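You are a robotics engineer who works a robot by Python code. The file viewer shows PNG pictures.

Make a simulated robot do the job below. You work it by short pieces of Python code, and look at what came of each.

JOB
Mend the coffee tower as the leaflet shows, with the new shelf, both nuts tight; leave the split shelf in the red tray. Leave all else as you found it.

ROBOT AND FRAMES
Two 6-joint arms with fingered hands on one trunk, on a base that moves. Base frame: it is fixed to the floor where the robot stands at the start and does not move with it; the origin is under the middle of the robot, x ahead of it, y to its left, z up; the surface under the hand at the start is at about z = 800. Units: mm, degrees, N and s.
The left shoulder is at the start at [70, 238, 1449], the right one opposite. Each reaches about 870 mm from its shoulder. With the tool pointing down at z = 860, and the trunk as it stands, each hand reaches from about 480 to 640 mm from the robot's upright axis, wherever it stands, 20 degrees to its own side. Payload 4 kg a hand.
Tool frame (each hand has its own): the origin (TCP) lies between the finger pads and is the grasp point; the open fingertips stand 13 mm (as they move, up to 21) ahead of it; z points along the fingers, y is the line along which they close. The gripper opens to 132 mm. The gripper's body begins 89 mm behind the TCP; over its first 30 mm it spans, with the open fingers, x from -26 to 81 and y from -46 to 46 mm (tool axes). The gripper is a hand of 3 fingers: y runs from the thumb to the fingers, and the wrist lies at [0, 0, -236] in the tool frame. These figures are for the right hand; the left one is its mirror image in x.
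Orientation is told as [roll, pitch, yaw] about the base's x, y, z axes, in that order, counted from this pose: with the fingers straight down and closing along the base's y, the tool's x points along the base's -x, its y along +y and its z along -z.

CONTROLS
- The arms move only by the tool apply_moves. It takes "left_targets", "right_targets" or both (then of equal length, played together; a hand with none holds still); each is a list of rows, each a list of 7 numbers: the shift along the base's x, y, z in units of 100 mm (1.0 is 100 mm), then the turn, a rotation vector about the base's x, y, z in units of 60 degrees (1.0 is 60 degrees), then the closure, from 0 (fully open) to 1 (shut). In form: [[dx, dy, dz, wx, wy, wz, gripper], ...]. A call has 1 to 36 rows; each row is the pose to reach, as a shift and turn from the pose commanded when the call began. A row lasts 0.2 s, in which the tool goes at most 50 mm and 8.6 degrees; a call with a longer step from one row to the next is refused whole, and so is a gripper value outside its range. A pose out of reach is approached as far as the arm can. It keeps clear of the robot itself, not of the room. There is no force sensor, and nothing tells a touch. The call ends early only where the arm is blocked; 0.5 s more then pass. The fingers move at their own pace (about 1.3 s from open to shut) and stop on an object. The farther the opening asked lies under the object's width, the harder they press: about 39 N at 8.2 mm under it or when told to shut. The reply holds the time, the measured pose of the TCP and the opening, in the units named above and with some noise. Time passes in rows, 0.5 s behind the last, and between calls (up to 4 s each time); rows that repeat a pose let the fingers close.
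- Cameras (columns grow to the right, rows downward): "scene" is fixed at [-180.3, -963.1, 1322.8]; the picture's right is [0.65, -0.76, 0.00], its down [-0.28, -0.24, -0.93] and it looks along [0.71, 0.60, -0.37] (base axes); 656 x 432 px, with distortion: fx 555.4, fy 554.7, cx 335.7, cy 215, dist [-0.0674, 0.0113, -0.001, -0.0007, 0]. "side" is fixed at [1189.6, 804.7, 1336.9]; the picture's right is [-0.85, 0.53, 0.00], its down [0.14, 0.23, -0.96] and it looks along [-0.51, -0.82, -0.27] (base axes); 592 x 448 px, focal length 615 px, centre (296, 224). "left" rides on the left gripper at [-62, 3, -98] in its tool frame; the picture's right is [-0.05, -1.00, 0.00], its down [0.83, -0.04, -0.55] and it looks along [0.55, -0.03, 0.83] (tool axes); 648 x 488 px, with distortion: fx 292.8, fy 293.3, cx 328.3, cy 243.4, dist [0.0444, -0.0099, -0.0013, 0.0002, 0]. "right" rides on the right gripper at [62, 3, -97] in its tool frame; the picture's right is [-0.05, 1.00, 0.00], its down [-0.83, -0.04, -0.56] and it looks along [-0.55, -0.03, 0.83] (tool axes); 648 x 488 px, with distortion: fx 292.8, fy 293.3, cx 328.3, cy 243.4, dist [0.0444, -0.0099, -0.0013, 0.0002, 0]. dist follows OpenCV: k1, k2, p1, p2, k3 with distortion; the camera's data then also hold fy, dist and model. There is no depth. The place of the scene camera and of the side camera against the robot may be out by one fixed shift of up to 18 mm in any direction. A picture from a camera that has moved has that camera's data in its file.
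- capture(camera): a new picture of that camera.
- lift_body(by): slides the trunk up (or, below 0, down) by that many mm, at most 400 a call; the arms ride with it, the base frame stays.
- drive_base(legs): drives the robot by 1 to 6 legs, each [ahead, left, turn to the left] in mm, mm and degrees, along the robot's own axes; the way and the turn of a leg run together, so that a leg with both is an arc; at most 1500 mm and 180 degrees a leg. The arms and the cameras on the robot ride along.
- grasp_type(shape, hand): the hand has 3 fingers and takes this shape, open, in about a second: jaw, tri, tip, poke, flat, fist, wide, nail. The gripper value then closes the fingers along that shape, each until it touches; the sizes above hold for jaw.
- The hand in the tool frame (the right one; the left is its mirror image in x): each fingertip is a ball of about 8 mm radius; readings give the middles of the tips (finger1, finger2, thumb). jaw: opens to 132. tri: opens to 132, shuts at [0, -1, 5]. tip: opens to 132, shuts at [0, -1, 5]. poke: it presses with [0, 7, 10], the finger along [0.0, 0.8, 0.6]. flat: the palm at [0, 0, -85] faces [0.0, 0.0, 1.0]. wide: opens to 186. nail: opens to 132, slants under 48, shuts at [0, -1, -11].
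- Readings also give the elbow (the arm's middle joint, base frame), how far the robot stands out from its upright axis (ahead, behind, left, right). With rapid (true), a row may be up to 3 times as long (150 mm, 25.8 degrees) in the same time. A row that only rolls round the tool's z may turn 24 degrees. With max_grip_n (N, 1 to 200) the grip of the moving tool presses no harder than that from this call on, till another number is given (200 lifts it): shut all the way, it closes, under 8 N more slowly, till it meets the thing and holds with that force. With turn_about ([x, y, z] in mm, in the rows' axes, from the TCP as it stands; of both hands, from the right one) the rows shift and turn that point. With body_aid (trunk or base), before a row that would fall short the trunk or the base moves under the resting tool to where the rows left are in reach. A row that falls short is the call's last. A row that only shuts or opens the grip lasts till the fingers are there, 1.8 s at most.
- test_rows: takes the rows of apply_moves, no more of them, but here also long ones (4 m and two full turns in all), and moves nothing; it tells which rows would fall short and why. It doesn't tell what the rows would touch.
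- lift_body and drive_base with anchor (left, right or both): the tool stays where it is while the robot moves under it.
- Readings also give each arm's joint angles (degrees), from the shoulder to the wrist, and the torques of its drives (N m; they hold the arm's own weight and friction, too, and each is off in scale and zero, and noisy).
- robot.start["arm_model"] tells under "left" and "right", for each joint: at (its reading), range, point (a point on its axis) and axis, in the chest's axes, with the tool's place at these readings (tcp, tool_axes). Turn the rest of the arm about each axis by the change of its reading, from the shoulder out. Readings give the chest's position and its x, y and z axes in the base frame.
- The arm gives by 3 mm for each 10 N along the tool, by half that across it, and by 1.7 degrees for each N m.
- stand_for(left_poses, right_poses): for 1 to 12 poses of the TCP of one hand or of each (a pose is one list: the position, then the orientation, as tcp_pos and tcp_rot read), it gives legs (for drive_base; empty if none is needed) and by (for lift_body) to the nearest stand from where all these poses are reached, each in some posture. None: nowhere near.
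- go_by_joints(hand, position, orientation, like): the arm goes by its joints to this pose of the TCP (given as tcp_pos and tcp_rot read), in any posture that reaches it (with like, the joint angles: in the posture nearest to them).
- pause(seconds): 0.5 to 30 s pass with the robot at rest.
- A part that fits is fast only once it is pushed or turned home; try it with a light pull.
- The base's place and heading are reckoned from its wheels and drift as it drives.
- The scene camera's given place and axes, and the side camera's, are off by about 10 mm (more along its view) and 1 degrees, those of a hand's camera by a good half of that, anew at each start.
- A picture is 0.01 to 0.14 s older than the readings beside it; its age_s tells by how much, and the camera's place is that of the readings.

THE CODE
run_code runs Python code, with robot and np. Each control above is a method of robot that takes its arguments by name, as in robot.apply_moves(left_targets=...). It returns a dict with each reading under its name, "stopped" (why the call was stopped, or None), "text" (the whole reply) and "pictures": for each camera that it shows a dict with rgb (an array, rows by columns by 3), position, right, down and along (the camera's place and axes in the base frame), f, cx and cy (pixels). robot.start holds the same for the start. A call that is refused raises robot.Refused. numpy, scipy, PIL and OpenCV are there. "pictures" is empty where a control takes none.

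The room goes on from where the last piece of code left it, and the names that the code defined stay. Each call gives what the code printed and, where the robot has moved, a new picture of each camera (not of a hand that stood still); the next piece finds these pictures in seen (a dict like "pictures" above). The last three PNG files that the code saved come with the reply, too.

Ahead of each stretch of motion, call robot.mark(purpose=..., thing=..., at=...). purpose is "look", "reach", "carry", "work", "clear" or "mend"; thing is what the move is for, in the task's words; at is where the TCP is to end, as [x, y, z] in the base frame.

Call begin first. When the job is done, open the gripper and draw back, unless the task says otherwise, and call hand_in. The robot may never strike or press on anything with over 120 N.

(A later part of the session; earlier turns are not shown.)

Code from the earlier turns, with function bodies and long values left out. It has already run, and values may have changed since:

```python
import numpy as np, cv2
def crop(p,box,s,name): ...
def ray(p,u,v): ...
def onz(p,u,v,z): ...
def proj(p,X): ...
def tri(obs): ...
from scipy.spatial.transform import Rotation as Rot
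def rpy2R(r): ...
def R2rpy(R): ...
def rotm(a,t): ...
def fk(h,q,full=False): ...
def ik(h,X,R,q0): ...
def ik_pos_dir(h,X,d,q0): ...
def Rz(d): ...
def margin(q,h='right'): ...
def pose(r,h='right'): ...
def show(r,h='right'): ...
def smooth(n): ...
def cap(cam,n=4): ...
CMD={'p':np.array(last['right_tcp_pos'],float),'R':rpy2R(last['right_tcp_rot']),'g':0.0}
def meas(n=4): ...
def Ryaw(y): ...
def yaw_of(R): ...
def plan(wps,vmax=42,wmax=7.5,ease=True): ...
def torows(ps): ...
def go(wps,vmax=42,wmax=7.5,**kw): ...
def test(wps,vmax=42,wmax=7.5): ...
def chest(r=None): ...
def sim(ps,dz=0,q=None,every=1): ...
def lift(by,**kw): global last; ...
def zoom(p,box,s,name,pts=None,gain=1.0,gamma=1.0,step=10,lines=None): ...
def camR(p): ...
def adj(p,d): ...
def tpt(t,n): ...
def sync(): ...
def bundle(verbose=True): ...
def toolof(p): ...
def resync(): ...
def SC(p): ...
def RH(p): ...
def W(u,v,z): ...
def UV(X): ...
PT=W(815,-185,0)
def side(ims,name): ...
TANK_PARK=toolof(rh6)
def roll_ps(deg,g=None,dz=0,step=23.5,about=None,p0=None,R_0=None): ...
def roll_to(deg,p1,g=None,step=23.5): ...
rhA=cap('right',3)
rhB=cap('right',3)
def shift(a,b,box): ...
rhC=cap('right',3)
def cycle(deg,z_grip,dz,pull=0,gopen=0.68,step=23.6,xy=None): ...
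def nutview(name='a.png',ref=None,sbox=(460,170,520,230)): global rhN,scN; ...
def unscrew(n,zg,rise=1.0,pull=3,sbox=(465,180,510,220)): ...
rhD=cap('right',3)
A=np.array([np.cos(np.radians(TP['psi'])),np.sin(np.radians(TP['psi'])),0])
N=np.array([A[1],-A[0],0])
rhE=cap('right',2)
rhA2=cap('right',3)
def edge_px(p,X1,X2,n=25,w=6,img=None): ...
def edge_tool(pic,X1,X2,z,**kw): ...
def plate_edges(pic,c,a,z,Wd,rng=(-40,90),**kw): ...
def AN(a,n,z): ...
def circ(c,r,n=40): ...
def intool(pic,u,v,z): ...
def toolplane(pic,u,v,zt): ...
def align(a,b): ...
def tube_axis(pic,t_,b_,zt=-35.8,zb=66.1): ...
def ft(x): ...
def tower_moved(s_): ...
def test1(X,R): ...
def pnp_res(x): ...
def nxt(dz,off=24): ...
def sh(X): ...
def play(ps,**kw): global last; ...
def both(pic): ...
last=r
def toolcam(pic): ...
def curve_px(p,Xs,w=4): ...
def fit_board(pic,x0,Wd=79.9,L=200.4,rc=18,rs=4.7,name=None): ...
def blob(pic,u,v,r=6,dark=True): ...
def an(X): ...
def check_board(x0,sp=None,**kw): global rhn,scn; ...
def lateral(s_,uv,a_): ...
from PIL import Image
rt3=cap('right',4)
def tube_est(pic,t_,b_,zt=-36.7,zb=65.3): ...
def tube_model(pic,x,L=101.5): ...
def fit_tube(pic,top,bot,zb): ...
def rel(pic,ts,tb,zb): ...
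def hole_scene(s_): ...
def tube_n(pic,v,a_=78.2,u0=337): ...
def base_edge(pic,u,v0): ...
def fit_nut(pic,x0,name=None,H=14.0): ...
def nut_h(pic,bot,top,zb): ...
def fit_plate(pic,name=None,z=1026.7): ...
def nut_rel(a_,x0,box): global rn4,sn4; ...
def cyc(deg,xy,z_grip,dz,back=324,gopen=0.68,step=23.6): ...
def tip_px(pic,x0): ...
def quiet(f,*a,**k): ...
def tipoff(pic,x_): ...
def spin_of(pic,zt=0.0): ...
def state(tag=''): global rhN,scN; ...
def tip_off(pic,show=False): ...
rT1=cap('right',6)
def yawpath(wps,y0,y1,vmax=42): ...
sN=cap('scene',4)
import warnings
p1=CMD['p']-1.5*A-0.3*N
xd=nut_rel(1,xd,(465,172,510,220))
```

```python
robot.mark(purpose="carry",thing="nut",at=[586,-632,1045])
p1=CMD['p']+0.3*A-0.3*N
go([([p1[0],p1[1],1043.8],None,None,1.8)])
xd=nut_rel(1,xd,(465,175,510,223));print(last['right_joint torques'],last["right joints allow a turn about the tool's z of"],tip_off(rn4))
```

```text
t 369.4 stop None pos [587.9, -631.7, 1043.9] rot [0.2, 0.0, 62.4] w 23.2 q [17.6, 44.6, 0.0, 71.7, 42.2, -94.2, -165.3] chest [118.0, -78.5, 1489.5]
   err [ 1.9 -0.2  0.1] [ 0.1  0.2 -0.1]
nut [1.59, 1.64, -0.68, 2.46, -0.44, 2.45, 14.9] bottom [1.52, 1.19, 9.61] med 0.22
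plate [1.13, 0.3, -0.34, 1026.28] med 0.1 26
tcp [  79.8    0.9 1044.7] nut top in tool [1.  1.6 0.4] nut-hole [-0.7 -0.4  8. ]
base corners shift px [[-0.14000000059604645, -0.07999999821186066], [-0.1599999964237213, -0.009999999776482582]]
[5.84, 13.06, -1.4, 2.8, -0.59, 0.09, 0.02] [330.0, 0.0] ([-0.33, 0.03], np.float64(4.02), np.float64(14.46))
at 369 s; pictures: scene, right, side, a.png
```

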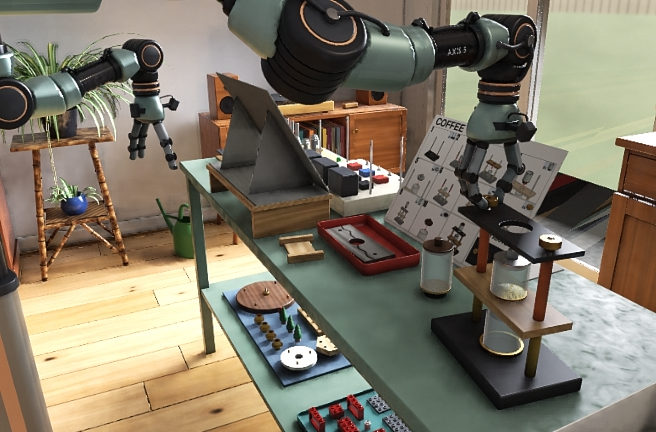

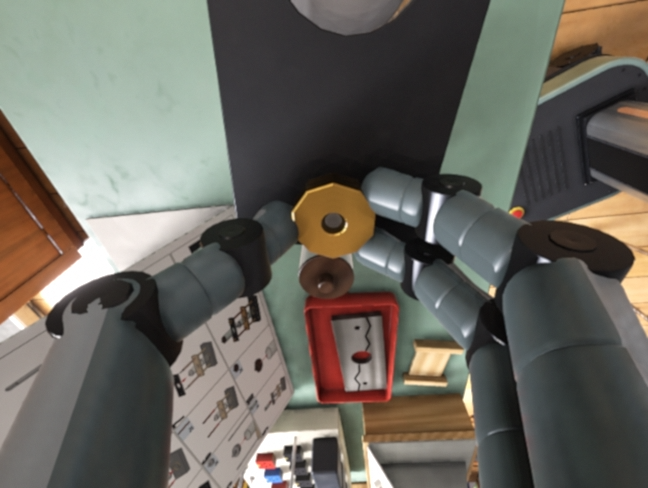

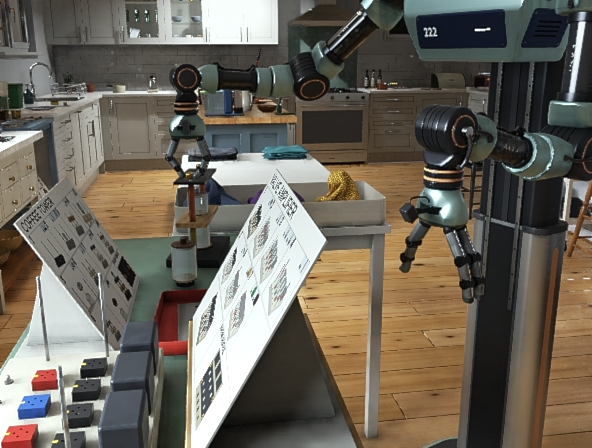

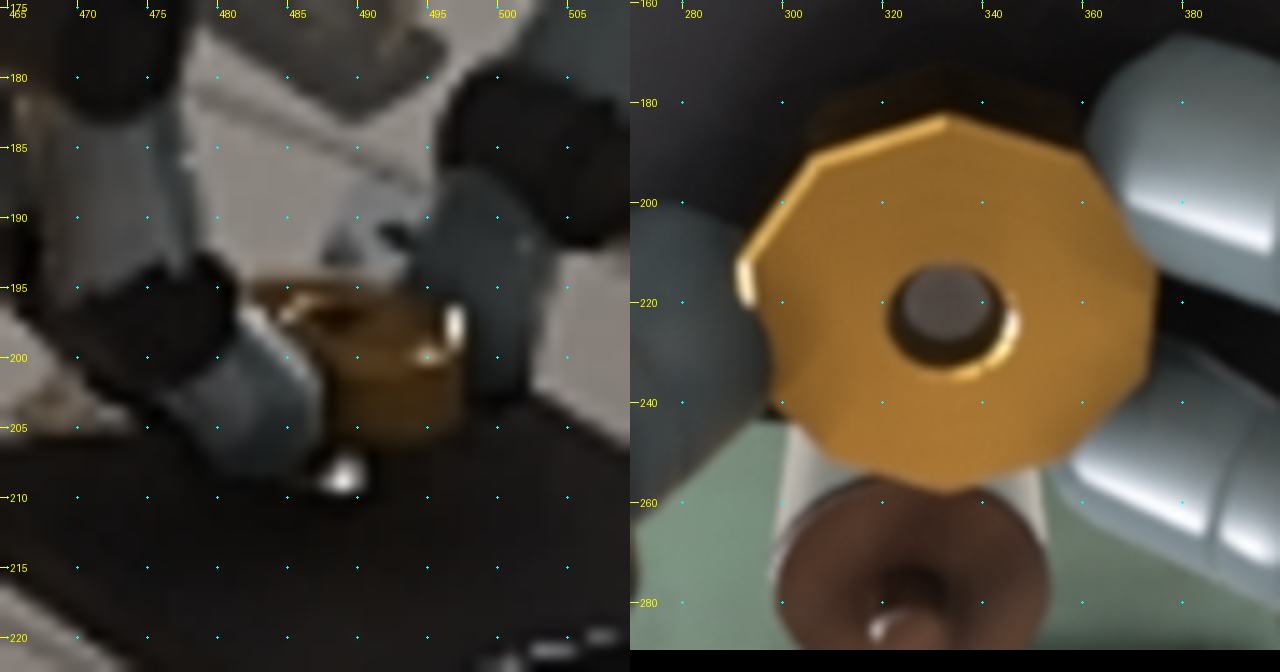

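```python
robot.mark(purpose="work",thing="nut",at=[585.6,-631.8,1040.7])
R=CMD['R'];AX=CMD['p']+R@np.array([1.1,1.2,0]);print(AX)
ps=roll_ps(-328,dz=-0.9,about=AX);n=len(ps)
ps=[(p+np.array([0.8,0.2,0])*(i+1)/n,R_,g) for i,(p,R_,g) in enumerate(ps)]
play(ps)
nutview('a.png',sbox=(460,175,520,230));print(tip_off(rhN))
```

```text
[ 584.4 -631.9 1043.8]
t 372.7 stop None pos [585.6, -629.9, 1043.8] rot [0.2, -0.1, 94.4] w 22.2 q [17.3, 44.5, 0.0, 72.0, 42.1, -94.3, 162.8] chest [118.0, -78.9, 1489.4]
   err [-0.7  0.6  0.9] [ 0.1  0.2 -0.1]
tcp [ 588.  -629.1 1043.5] [[12.1, 19.2, 5.1], [-12.1, 15.8, 4.3], [0.6, -19.2, 3.8]] [6.59, 12.07, -1.11, 3.32, -0.13, 0.31, 0.02]
base corners shift px [[-0.12999999523162842, -0.07000000029802322], [-0.15000000596046448, -0.029999999329447746]]
([-0.65, -0.13], np.float64(3.68), np.float64(14.46))
at 373 s; pictures: scene, right, side, a.png
```

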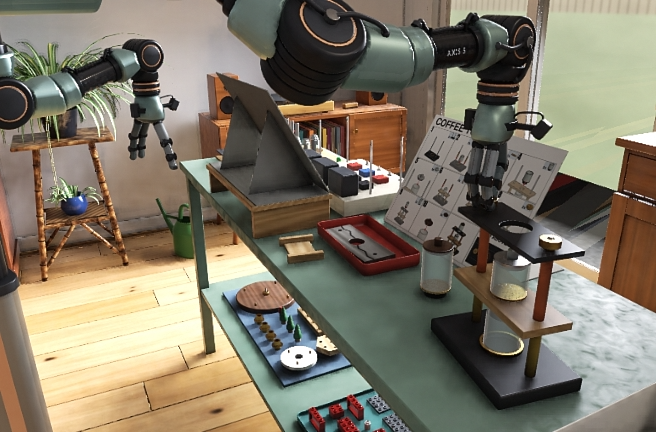

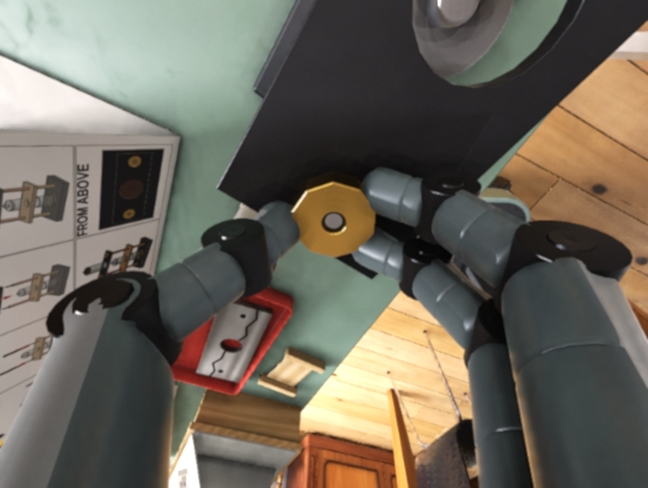

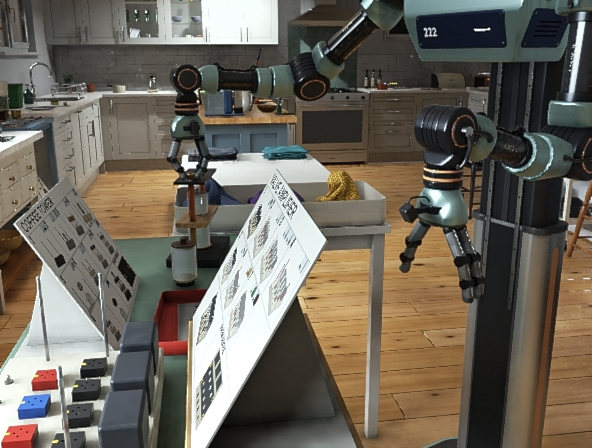

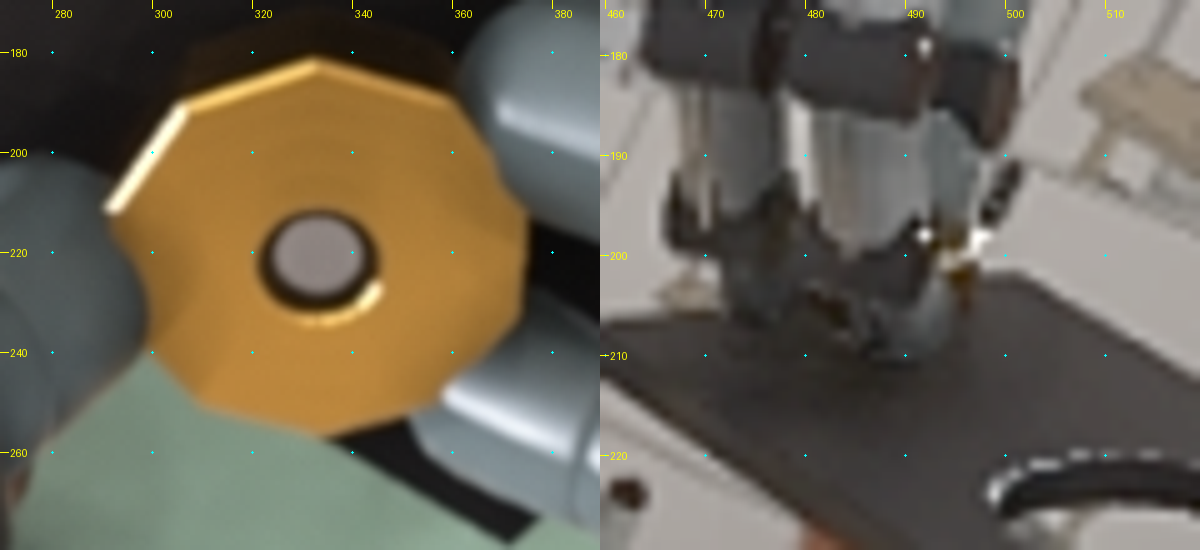

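```python
XYF=(585.8,-631.7)
for k,z in enumerate((1044.0,1042.9,1041.8)):
    quiet(play,cyc(-328,XYF,z,-1.3,back=328));s_,tq,tw=state('stroke %d'%(k+2))
    if tw>0.3 or tq>0.25: break
print(tip_off(rhN),last['right_fingertips'],last['right_joint torques'])
side([zoom(p_,(280,175,385,275),6,None,step=10) for p_ in (rhN,rhA)],'a.png')
```

```text
stroke 2 yaw 94.5 z 1042.9 lag 0.0 tq7 0.16 spin 5.7 world 16.8 w 21.5 tower [[-0.1, -0.07], [-0.18, -0.04]]
stroke 3 yaw 94.3 z 1041.3 lag -0.2 tq7 0.05 spin 0.2 world 22.1 w 22.9 tower [[-0.12, -0.07], [-0.17, -0.03]]
stroke 4 yaw 94.3 z 1039.4 lag -0.2 tq7 0.2 spin 1.3 world 21.0 w 20.4 tower [[-0.15, -0.07], [-0.17, -0.03]]
([-1.35, -0.19], np.float64(3.07), np.float64(14.56)) [[12.3, 16.5, 4.1], [-11.9, 11.3, 4.3], [-0.1, -18.3, 2.8]] [6.35, 13.68, -1.39, 3.19, -0.85, 0.35, 0.2]
at 399 s; pictures: scene, right, side, a.png
```

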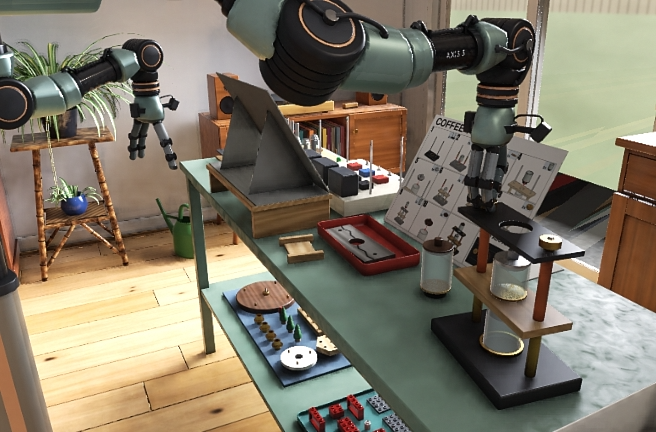

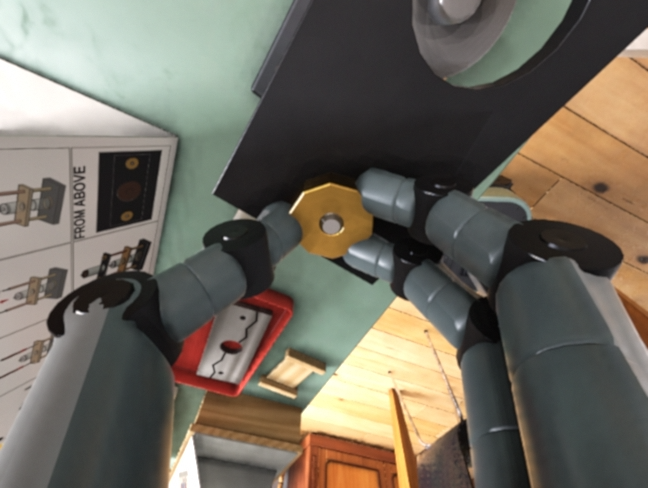

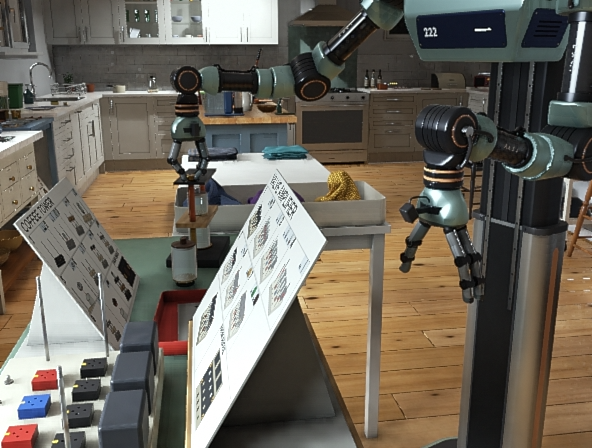

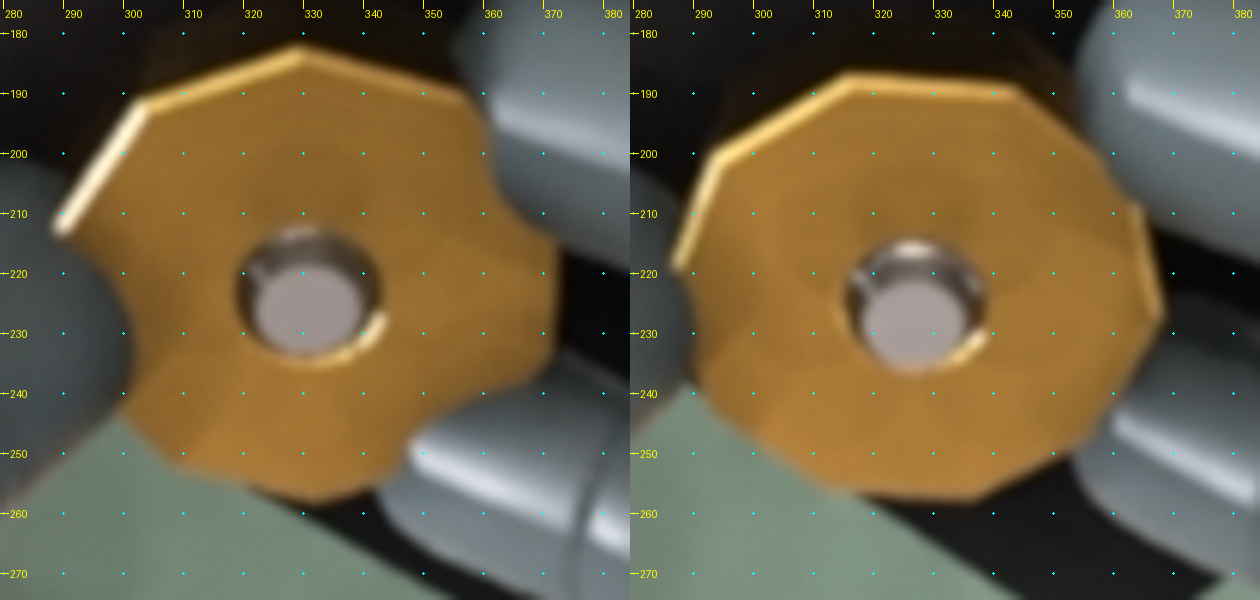

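```python
ps=cyc(0,XYF,1040.6,0,back=328)
quiet(play,ps[:-1]);ro=cap('right',3);s_,x_=spin_of(ro,-0.3);print('open',s_,x_,both(ro)[0])
R=CMD['R'];p1=CMD['p']+R@np.array([x_[0]-0.2,x_[1]-0.3,0]).clip(-1.5,1.5);print(p1)
quiet(play,[(p1,R,0.7),(p1,R,1.0)]+roll_ps(-211,g=1.0,dz=-0.9,p0=p1,R_0=R));tot=211
s_,tq,tw=state(str(tot));print(last['right_fingertips']);s0=s_
while tot<300 and abs((s_-s0+18)%36-18)<9 and tq<0.45 and tw<0.3:
    quiet(play,roll_ps(-23.4,dz=-0.05));tot+=23.4
    s_,tq,tw=state(str(tot))
print(tip_off(rhN),last['right_fingertips'],last['right_joint torques'],last['right_joint angles'])
side([zoom(p_,(280,175,385,275),6,None,step=10) for p_ in (rhN,rhA)],'a.png')
```

```text
open 31.210362131732467 [ 1.5  0.4 31.2 14.4] [ 586.8 -631.8 1040.4]
[ 585.2 -632.8 1040.6]
211 yaw -148.3 z 1039.6 lag 0.2 tq7 0.18 spin 22.6 world 9.1 w 25.7 tower [[-0.13, -0.08], [-0.18, -0.02]]
[[11.3, 16.8, 4.2], [-12.9, 18.2, 4.1], [0.3, -19.2, 2.9]]
234.4 yaw -171.8 z 1039.8 lag 0.1 tq7 0.35 spin 17.3 world 26.9 w 24.9 tower [[-0.14, -0.08], [-0.17, -0.04]]
257.8 yaw 164.7 z 1037.2 lag -0.0 tq7 0.19 spin 8.4 world 12.3 w 22.2 tower [[-0.14, -0.08], [-0.17, -0.03]]
([-1.83, -0.06], np.float64(3.11), np.float64(14.38)) [[12.0, 13.9, 3.2], [-11.5, 17.6, 3.8], [0.1, -17.1, 3.4]] [5.59, 13.8, -1.21, 2.68, -0.82, -0.24, 0.19] [17.1, 44.4, 0.0, 71.4, 42.2, -93.4, 92.2]
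at 408 s; pictures: scene, right, side, a.png
```

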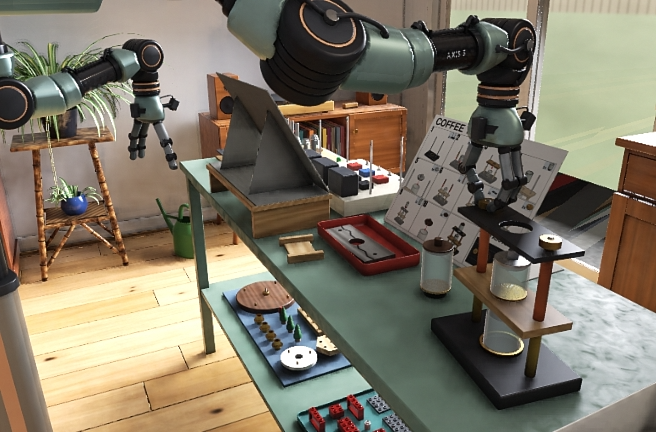

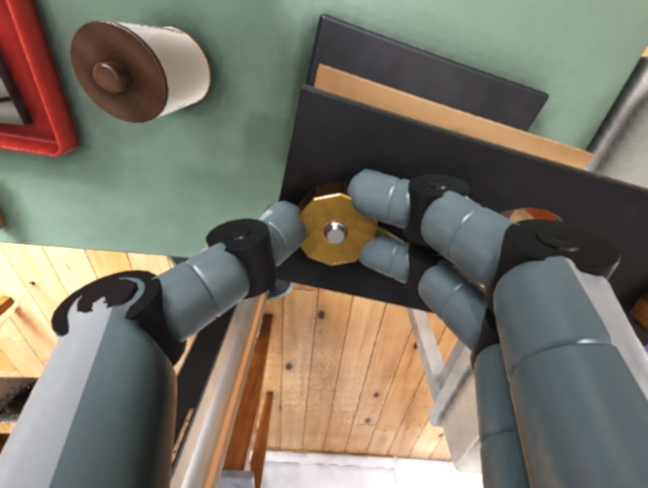

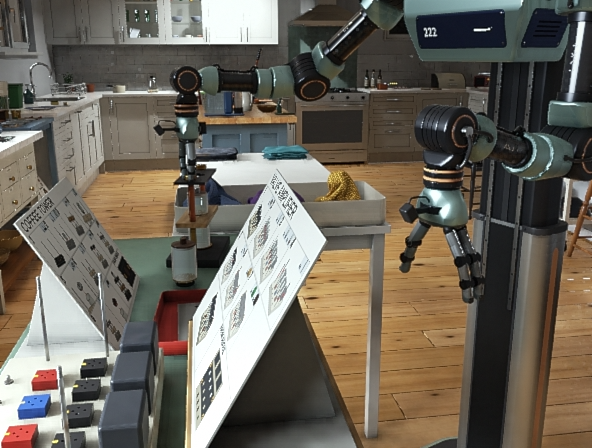

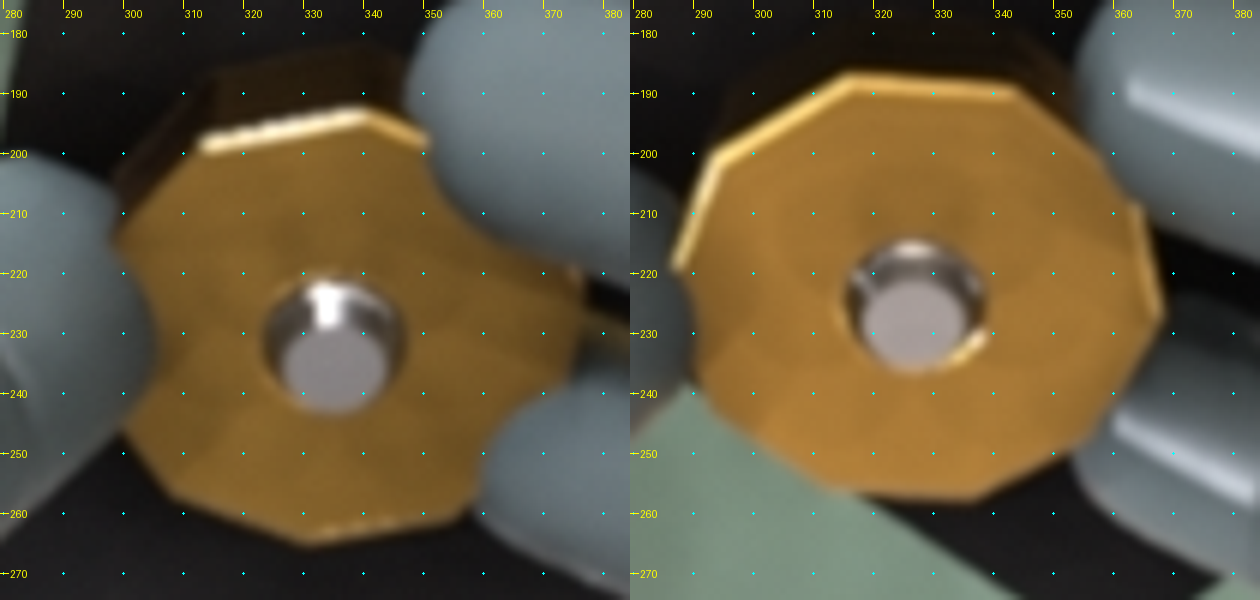

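```python
quiet(play,cyc(0,(585.6,-632.0),1042.0,0,back=48,step=10)[:1]+[(np.array([585.6,-632.0,1042.0])*s+CMD['p']*(1-s),Rot.from_rotvec([0,0,np.radians(48*s)]).as_matrix()@CMD['R'],0.68) for s in (1/3,2/3,1)])
R=CMD['R'];p1=CMD['p'].copy()
quiet(play,[(p1,R,1.0)])
s_,tq,tw=state('regrip');print(last['right_fingertips']);wprev=(yaw_of(pose(last)[1])-s_)%36;adv_tot=0
for i in range(7):
    quiet(play,roll_ps(-15,dz=0))
    s_,tq,tw=state(str(i));w_=(yaw_of(pose(last)[1])-s_)%36;adv=(wprev-w_+9)%36-9;wprev=w_;adv_tot+=adv;print('   nut advanced',round(adv,1),round(adv_tot,1),last['right_fingertips'])
    if tw>0.3 or tq>0.5 or (i>0 and adv<6) or pose(last)[0][2]<1038.3: break
print(tip_off(rhN),last['right_joint torques'],last['right_joint angles'])
side([zoom(p_,(280,175,385,275),6,None,step=10) for p_ in (rhN,rhA)],'a.png')
```

```text
regrip yaw -147.4 z 1041.2 lag -0.1 tq7 0.06 spin 24.9 world 7.7 w 20.8 tower [[-0.15, -0.08], [-0.18, -0.02]]
[[11.6, 16.1, 6.1], [-12.1, 16.5, 4.1], [-0.1, -23.1, 4.2]]
0 yaw -161.9 z 1041.7 lag 0.4 tq7 0.38 spin 11.1 world 7.0 w 20.5 tower [[-0.13, -0.08], [-0.17, -0.03]]
   nut advanced 0.7 0.7 [[12.6, 14.7, 5.0], [-12.1, 16.5, 4.1], [-0.3, -20.6, 3.5]]
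1 yaw -176.7 z 1041.5 lag 0.6 tq7 0.17 spin 3.0 world 0.3 w 19.3 tower [[-0.12, -0.06], [-0.18, -0.0]]
   nut advanced 6.7 7.5 [[12.3, 11.4, 3.9], [-12.6, 18.0, 5.9], [-0.4, -20.2, 3.5]]
2 yaw 167.8 z 1041.4 lag 0.1 tq7 0.21 spin 29.7 world 30.1 w 18.0 tower [[-0.14, -0.08], [-0.15, -0.03]]
   nut advanced 6.2 13.6 [[12.1, 7.3, 2.9], [-12.4, 16.5, 5.1], [-0.2, -16.6, 2.3]]
3 yaw 153.0 z 1041.4 lag 0.3 tq7 0.14 spin 20.4 world 24.6 w 16.4 tower [[-0.08, -0.09], [-0.21, -0.08]]
   nut advanced 5.5 19.1 [[11.9, 7.1, 2.4], [-12.4, 16.5, 5.1], [-0.2, -16.6, 2.3]]
([-1.36, -0.33], np.float64(3.56), np.float64(18.77)) [4.31, 12.83, -1.35, 3.08, -0.01, -1.53, 0.14] [17.6, 44.5, 0.0, 71.2, 42.3, -93.7, 103.8]
at 414 s; pictures: scene, right, side, a.png
```

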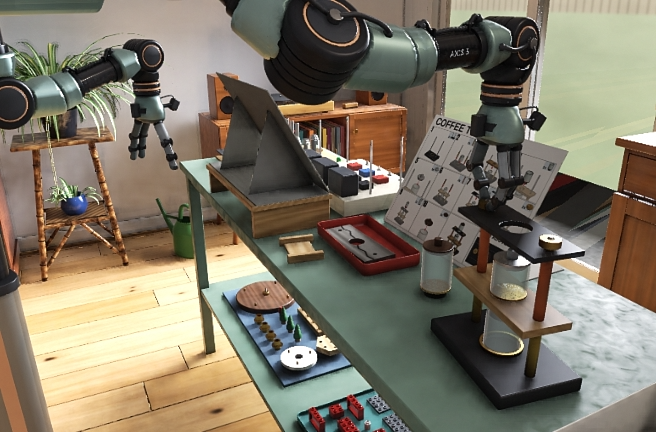

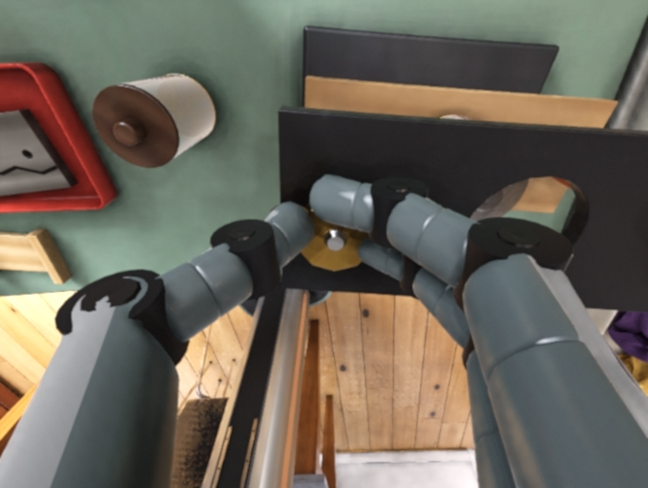

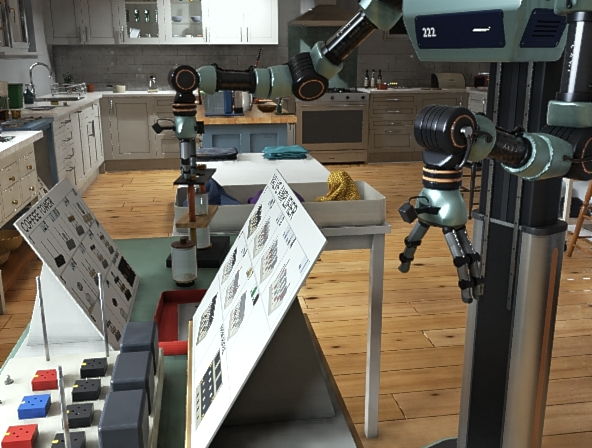

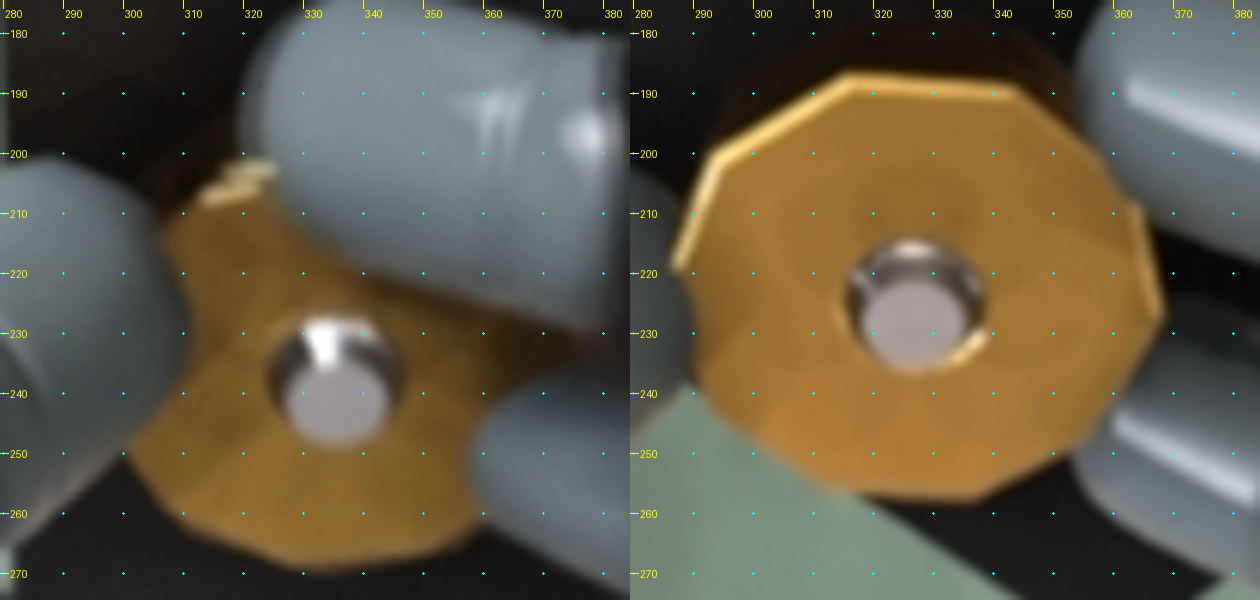

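```python
p0=CMD['p'].copy();R=CMD['R']
quiet(play,[(p0,R,0.68)]+[(p0+[0,0,-1.0*s],Rot.from_rotvec([0,0,np.radians(44*s)]).as_matrix()@R,0.68) for s in (.5,1)])
ro2=cap('right',6);s_,x_=spin_of(ro2,0.3);print('open',s_,x_,both(ro2)[0],'world',(yaw_of(toolof(ro2)[1])-s_)%36,tip_off(ro2))
def height(pic,name=''):
    """rod tip above the nut's top face, mm, with the depth taken from the nut's size"""
    s_,x_=spin_of(pic,0.);k=14.3/x_[3];off,rr,_=tip_off(pic);c=toolcam(pic)['position'];zt=c[2]+(0-c[2])*k;xn=c[0]+(x_[0]-c[0])*k
    slope=(c[0]-xn)/(zt-c[2]);h=-off[0]*k/slope;print(name,'h',round(h,2),'zt',round(zt,1),'apothem',round(x_[3],2),'r',rr,'yaw',round(yaw_of(toolof(pic)[1])));return h
for nm,p_ in(('far now',ro2),('far before stroke 5',ro),('near 325',rT1),('orig near',rhA2),('orig far',rhA),('far -47',rhB),('far -324',rhC)): height(p_,nm)
side([zoom(p_,(280,175,385,275),6,None,step=10) for p_ in (ro2,ro,rhB)],'a.png')
```

```text
open 0.3207800152570843 [-1.7 -0.8  0.3 14.4] [ 587.5 -633.  1040.7] world 16.358603436757164 ([-1.81, -0.22], np.float64(3.11), np.float64(14.35))
far now h 2.98 zt -0.3 apothem 14.35 r 3.11 yaw -163
far before stroke 5 h 2.08 zt -1.1 apothem 14.47 r 3.0 yaw 62
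near 325 h 3.25 zt -1.3 apothem 14.51 r 3.2 yaw 81
orig near h 3.08 zt -0.5 apothem 14.38 r 3.21 yaw 79
orig far h 3.18 zt 0.9 apothem 14.16 r 3.13 yaw 99
far -47 h 3.05 zt -0.5 apothem 14.37 r 3.16 yaw 146
far -324 h 2.18 zt 1.1 apothem 14.12 r 3.25 yaw 63
at 416 s; pictures: scene, right, side, a.png
```

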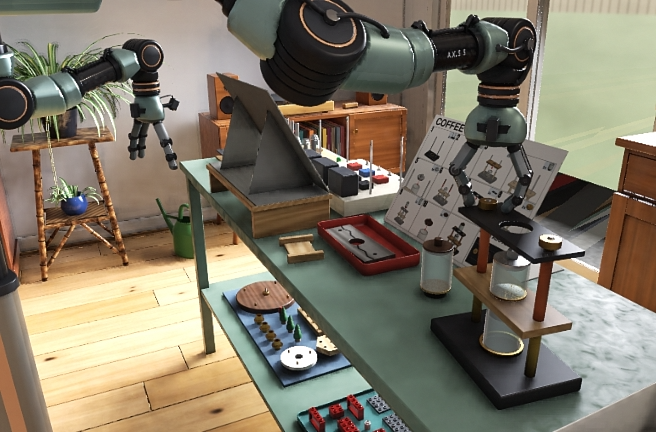

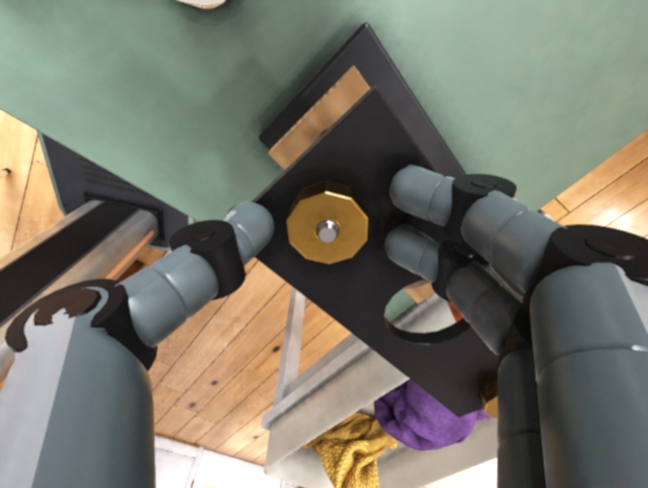

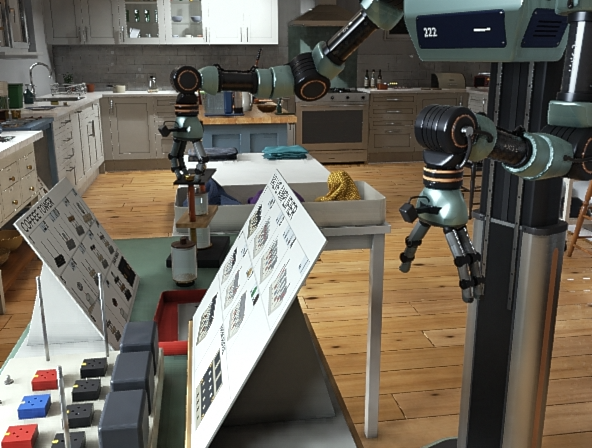

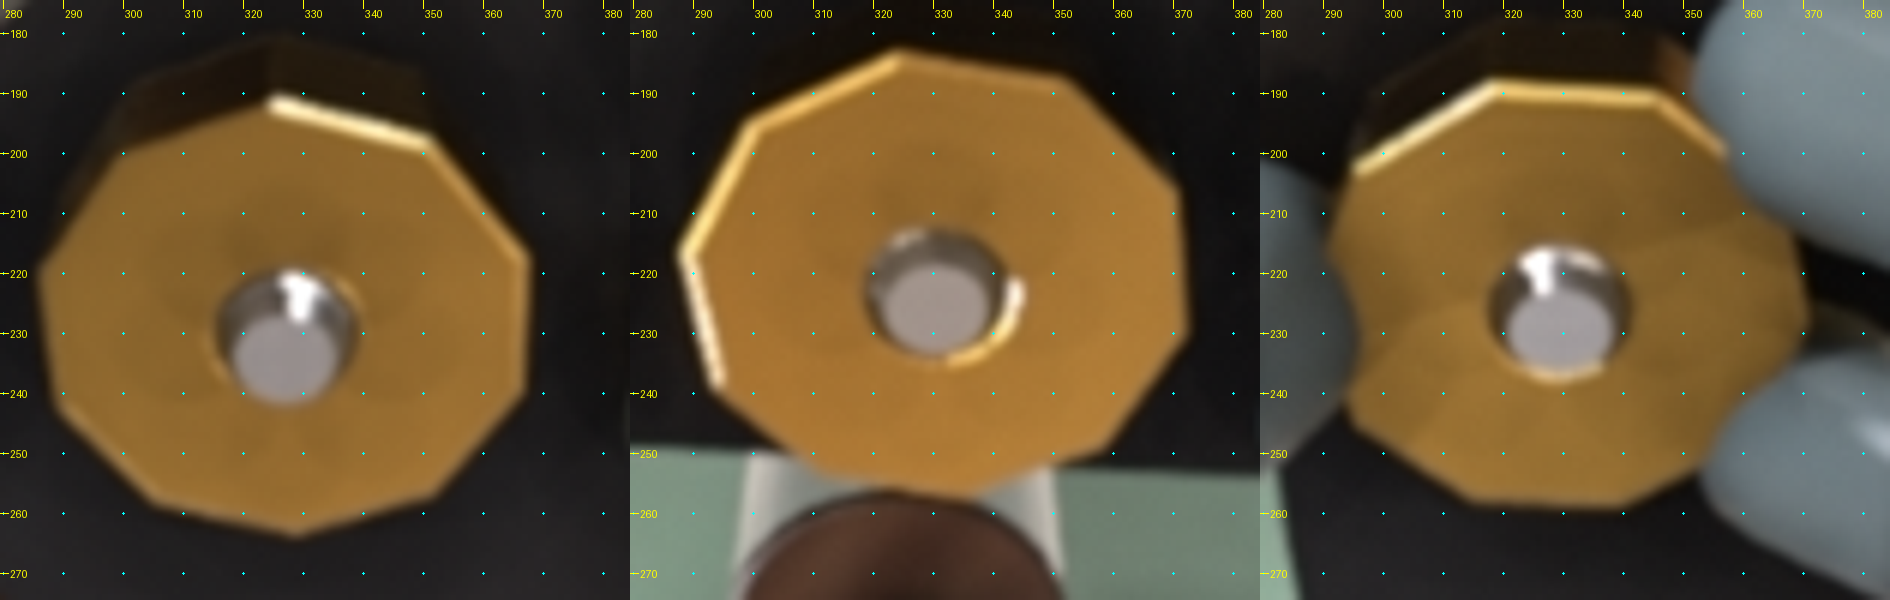

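```python
def wangle(pic):
    s_,x_=spin_of(pic,0.3);return (yaw_of(toolof(pic)[1])-s_)%36,s_,x_
p0=CMD['p'].copy();R=CMD['R'];pt=np.array([585.2,-632.2,1041.6])
quiet(play,[(p0+(pt-p0)*s,Rot.from_rotvec([0,0,np.radians(58*s)]).as_matrix()@R,0.68) for s in (1/3,2/3,1)])
ro3=cap('right',3);w0,s_,x_=wangle(ro3);print(w0,s_,x_,both(ro3)[0],CMD['p'])
R=CMD['R'];p1=CMD['p']+R@np.array([x_[0]-1.0,x_[1]-0.3,0]).clip(-2,2);print(p1)
quiet(play,[(p1,R,0.7),(p1,R,1.0)],max_grip_n=30)
s_,tq,tw=state('regrip');print(last['right_fingertips'],spin_of(rhN)[1]);wprev=(yaw_of(pose(last)[1])-s_)%36;adv_tot=0
for i in range(5):
    ps=roll_ps(-14,dz=0);ps=[(p-(0.7 if i<3 else 0)*R_[:,0],R_,g) for p,R_,g in ps]
    quiet(play,ps)
    s_,tq,tw=state(str(i));w_=(yaw_of(pose(last)[1])-s_)%36;adv=(wprev-w_+9)%36-9;wprev=w_;adv_tot+=adv;ft=last['right_fingertips'];print('   nut advanced',round(adv,1),round(adv_tot,1),ft,spin_of(rhN)[1][:2],last['right_joint torques'][4:])
    if tw>0.3 or tq>0.62 or ft[0][1]<12.5 or pose(last)[0][2]<1038.3: break
side([zoom(p_,(280,175,385,275),6,None,step=10) for p_ in (rhN,rhA)],'a.png')
```

```text
16.79697565287978 22.244174224160922 [-0.6 -0.8 22.2 14.1] [ 586.6 -631.4 1041.2] [ 585.2 -632.2 1041.6]
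[ 583.7 -633.4 1041.6]
regrip yaw -104.9 z 1039.6 lag 0.4 tq7 0.09 spin 22.3 world 16.8 w 20.0 tower [[-0.12, -0.09], [-0.25, -0.12]]
[[12.3, 16.6, 4.8], [-12.5, 13.7, 5.4], [-0.8, -19.8, 4.0]] [  1.1   0.4 -13.7  14.2]
0 yaw -119.0 z 1040.1 lag 0.3 tq7 0.46 spin 13.3 world 11.7 w 18.6 tower [[-0.11, -0.09], [-0.26, -0.11]]
   nut advanced 5.1 5.1 [[11.8, 14.5, 4.0], [-12.2, 10.0, 2.8], [0.0, -16.7, 2.6]] [1.4 1.1] [-0.13, 0.71, 0.46]
1 yaw -132.5 z 1040.1 lag 0.8 tq7 0.58 spin 11.0 world 0.5 w 18.6 tower [[-0.12, -0.09], [-0.25, -0.11]]
   nut advanced 11.2 16.3 [[11.8, 14.5, 4.0], [-12.2, 10.0, 2.8], [0.0, -16.7, 2.6]] [1.5 0.8] [-0.25, 0.85, 0.58]
2 yaw -146.3 z 1040.3 lag 1.0 tq7 0.8 spin 6.0 world 27.7 w 18.1 tower [[-0.1, -0.09], [-0.28, -0.12]]
   nut advanced 8.8 25.1 [[11.8, 14.5, 4.0], [-13.0, 10.8, 4.3], [0.0, -16.7, 2.6]] [1.2 1. ] [-0.77, 0.44, 0.8]
at 421 s; pictures: scene, right, side, a.png
```

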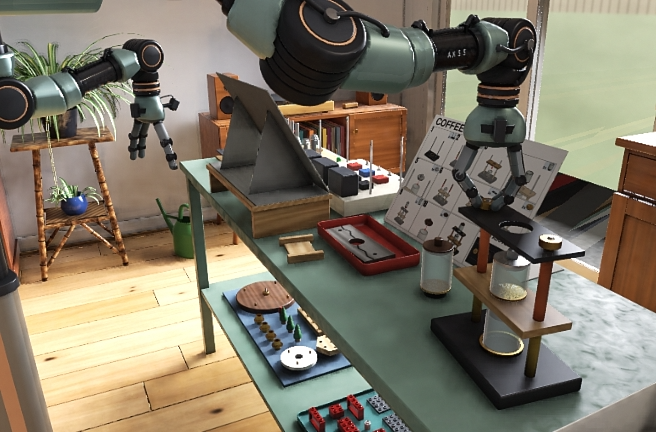

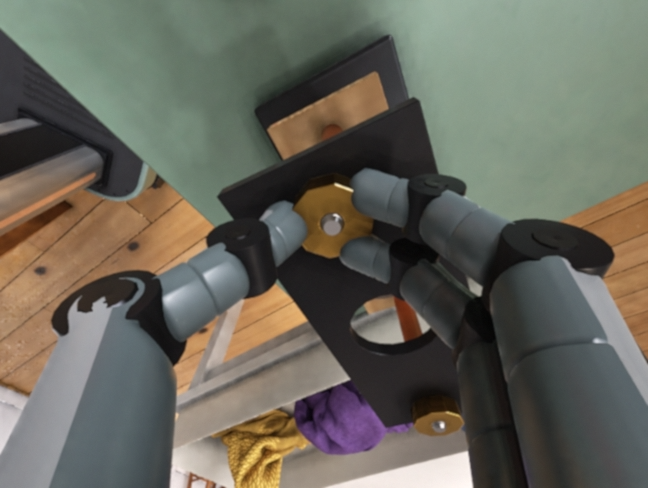

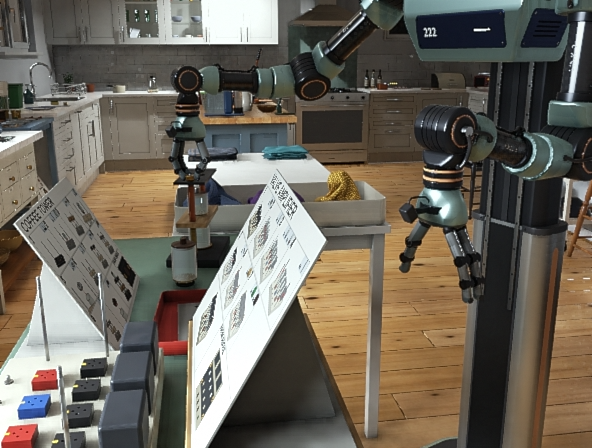

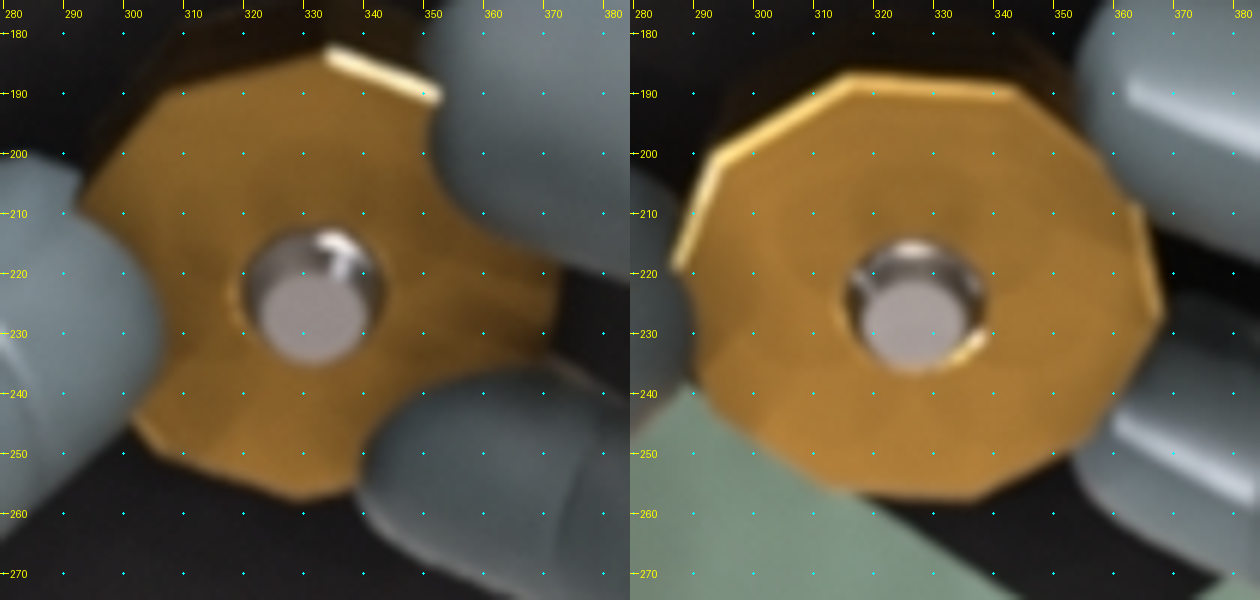

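```python
def rect_leaflet(pic,quad,size=(1200,850)):
    K=np.array([[pic['f'],0,pic['cx']],[0,pic.get('fy',pic['f']),pic['cy']],[0,0,1.]]);H=cv2.getPerspectiveTransform(np.float32(quad),np.float32([[0,0],[size[0],0],size,[0,size[1]]]))
    return Image.fromarray(cv2.warpPerspective(pic['rgb'],H,size,flags=cv2.INTER_CUBIC))
rect_leaflet(sN,[(436,113),(568,151),(516,284),(383,220)]).save('a.png')
Image.fromarray(rt3['rgb']).crop((250,300,470,488)).rotate(180).resize((1100,940),Image.BICUBIC).save('b.png')
height(cap('right',6),'far now')
```

```text
far now h 2.89 zt -0.3 apothem 14.34 r 3.1 yaw -146
at 421 s; pictures: a.png, b.png
```

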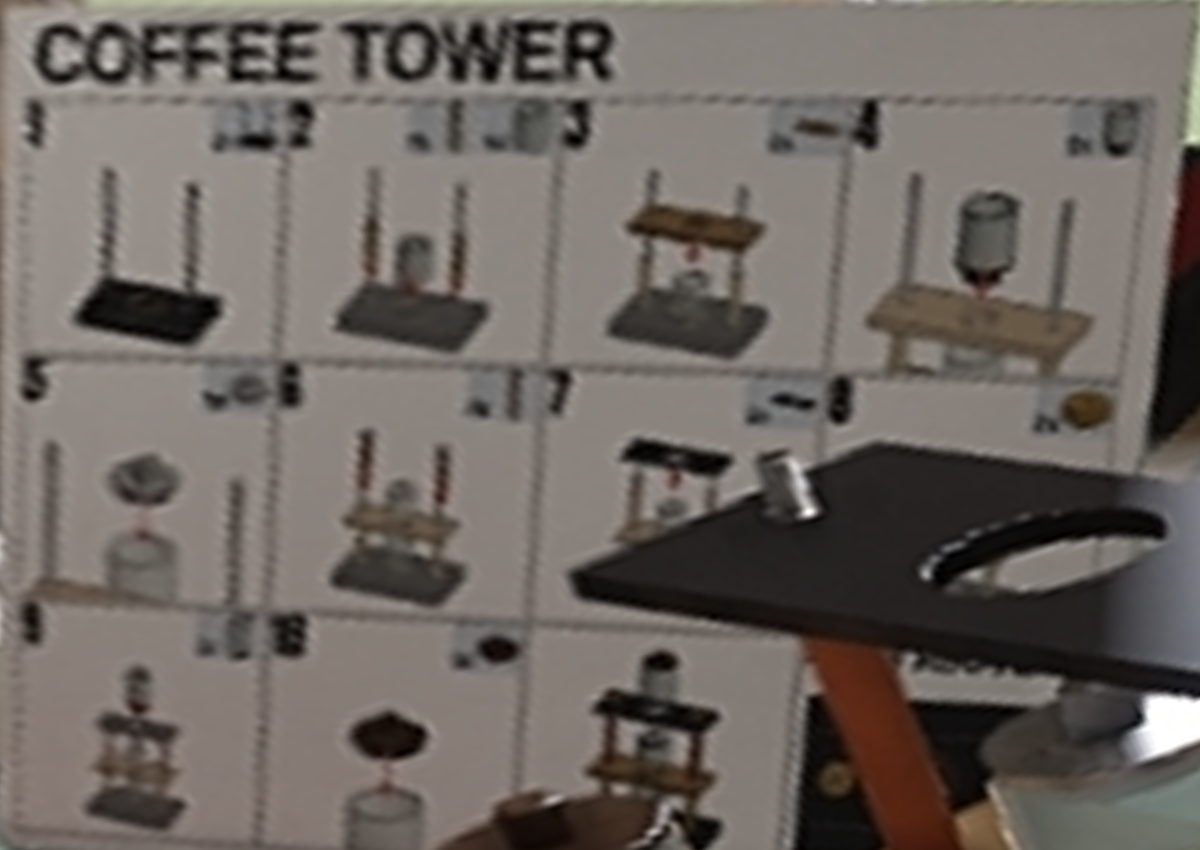

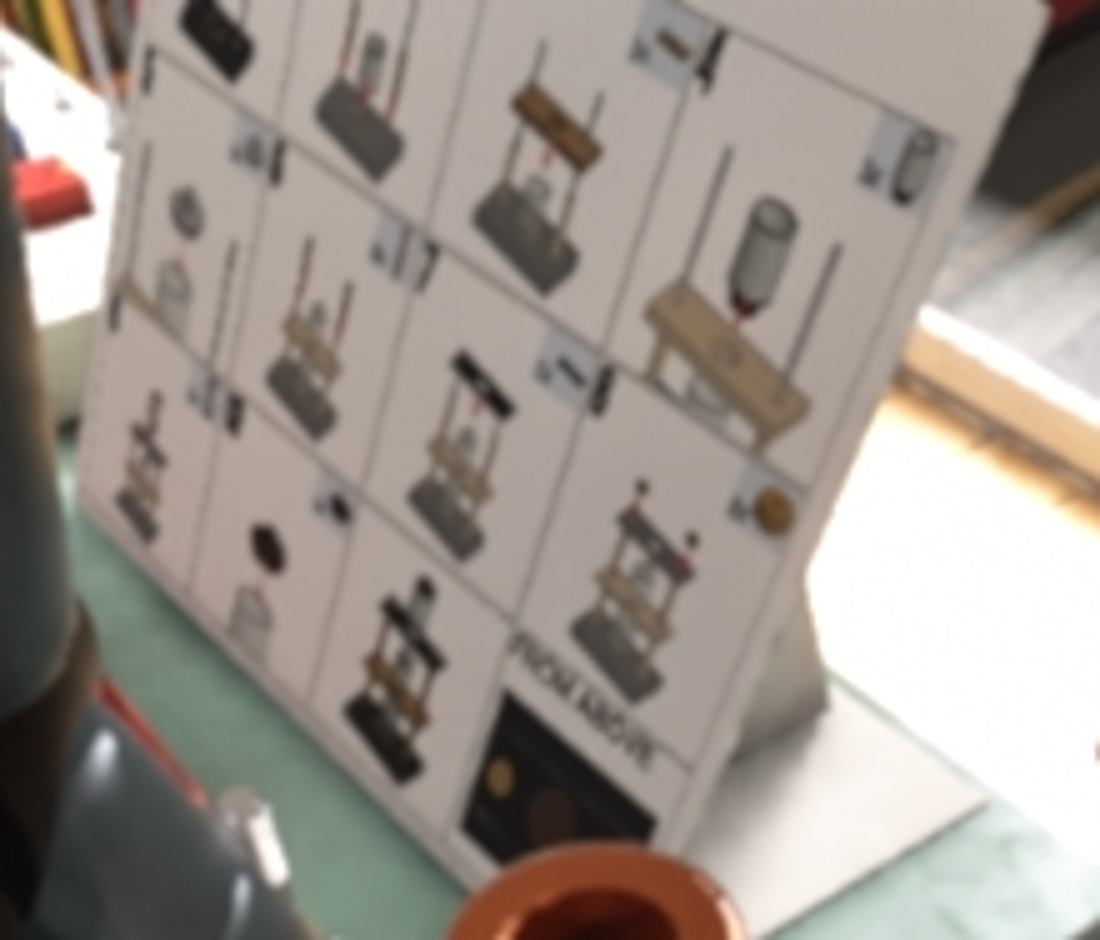

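```python
print('leaflet foot',[an(onz(SC(sN),u,v,803)).round(0) for u,v in[(384,220),(440,249),(516,284)]])
print('tank',an(PT),TANK_PARK)
side([zoom(rn4,(290,240,365,300),8,None,step=10)],'a.png')
print(onz(RH(rn4),324,285.5,916.5))
for n_ in('rh3','rh4','rh5','rh6'):
    pT,RT=toolof(globals()[n_]);print(n_,pT,round(yaw_of(RT),1))
side([Image.fromarray(globals()[n_]['rgb']).resize((486,366)) for n_ in ('rh3','rh4','rh5','rh6')],'b.png')
```

```text
leaflet foot [array([610.,  41., 803.]), array([403.,  97., 803.]), array([203., 165., 803.])]
tank [221.4  -6.9   0. ] (array([ 661.9, -508.7,  884.4]), array([[-0.9, -0.3,  0. ],
       [-0.3,  0.9, -0. ],
       [-0. , -0. , -1. ]]))
[ 665.3 -511.1  916.5]
rh3 [ 539.3 -699.7 1101.3] 52.1
rh4 [ 541.8 -697.5 1095.9] 51.9
rh5 [ 660.  -507.7  892.2] 19.7
rh6 [ 661.9 -508.7  884.4] 19.8
at 421 s; pictures: a.png, b.png
```

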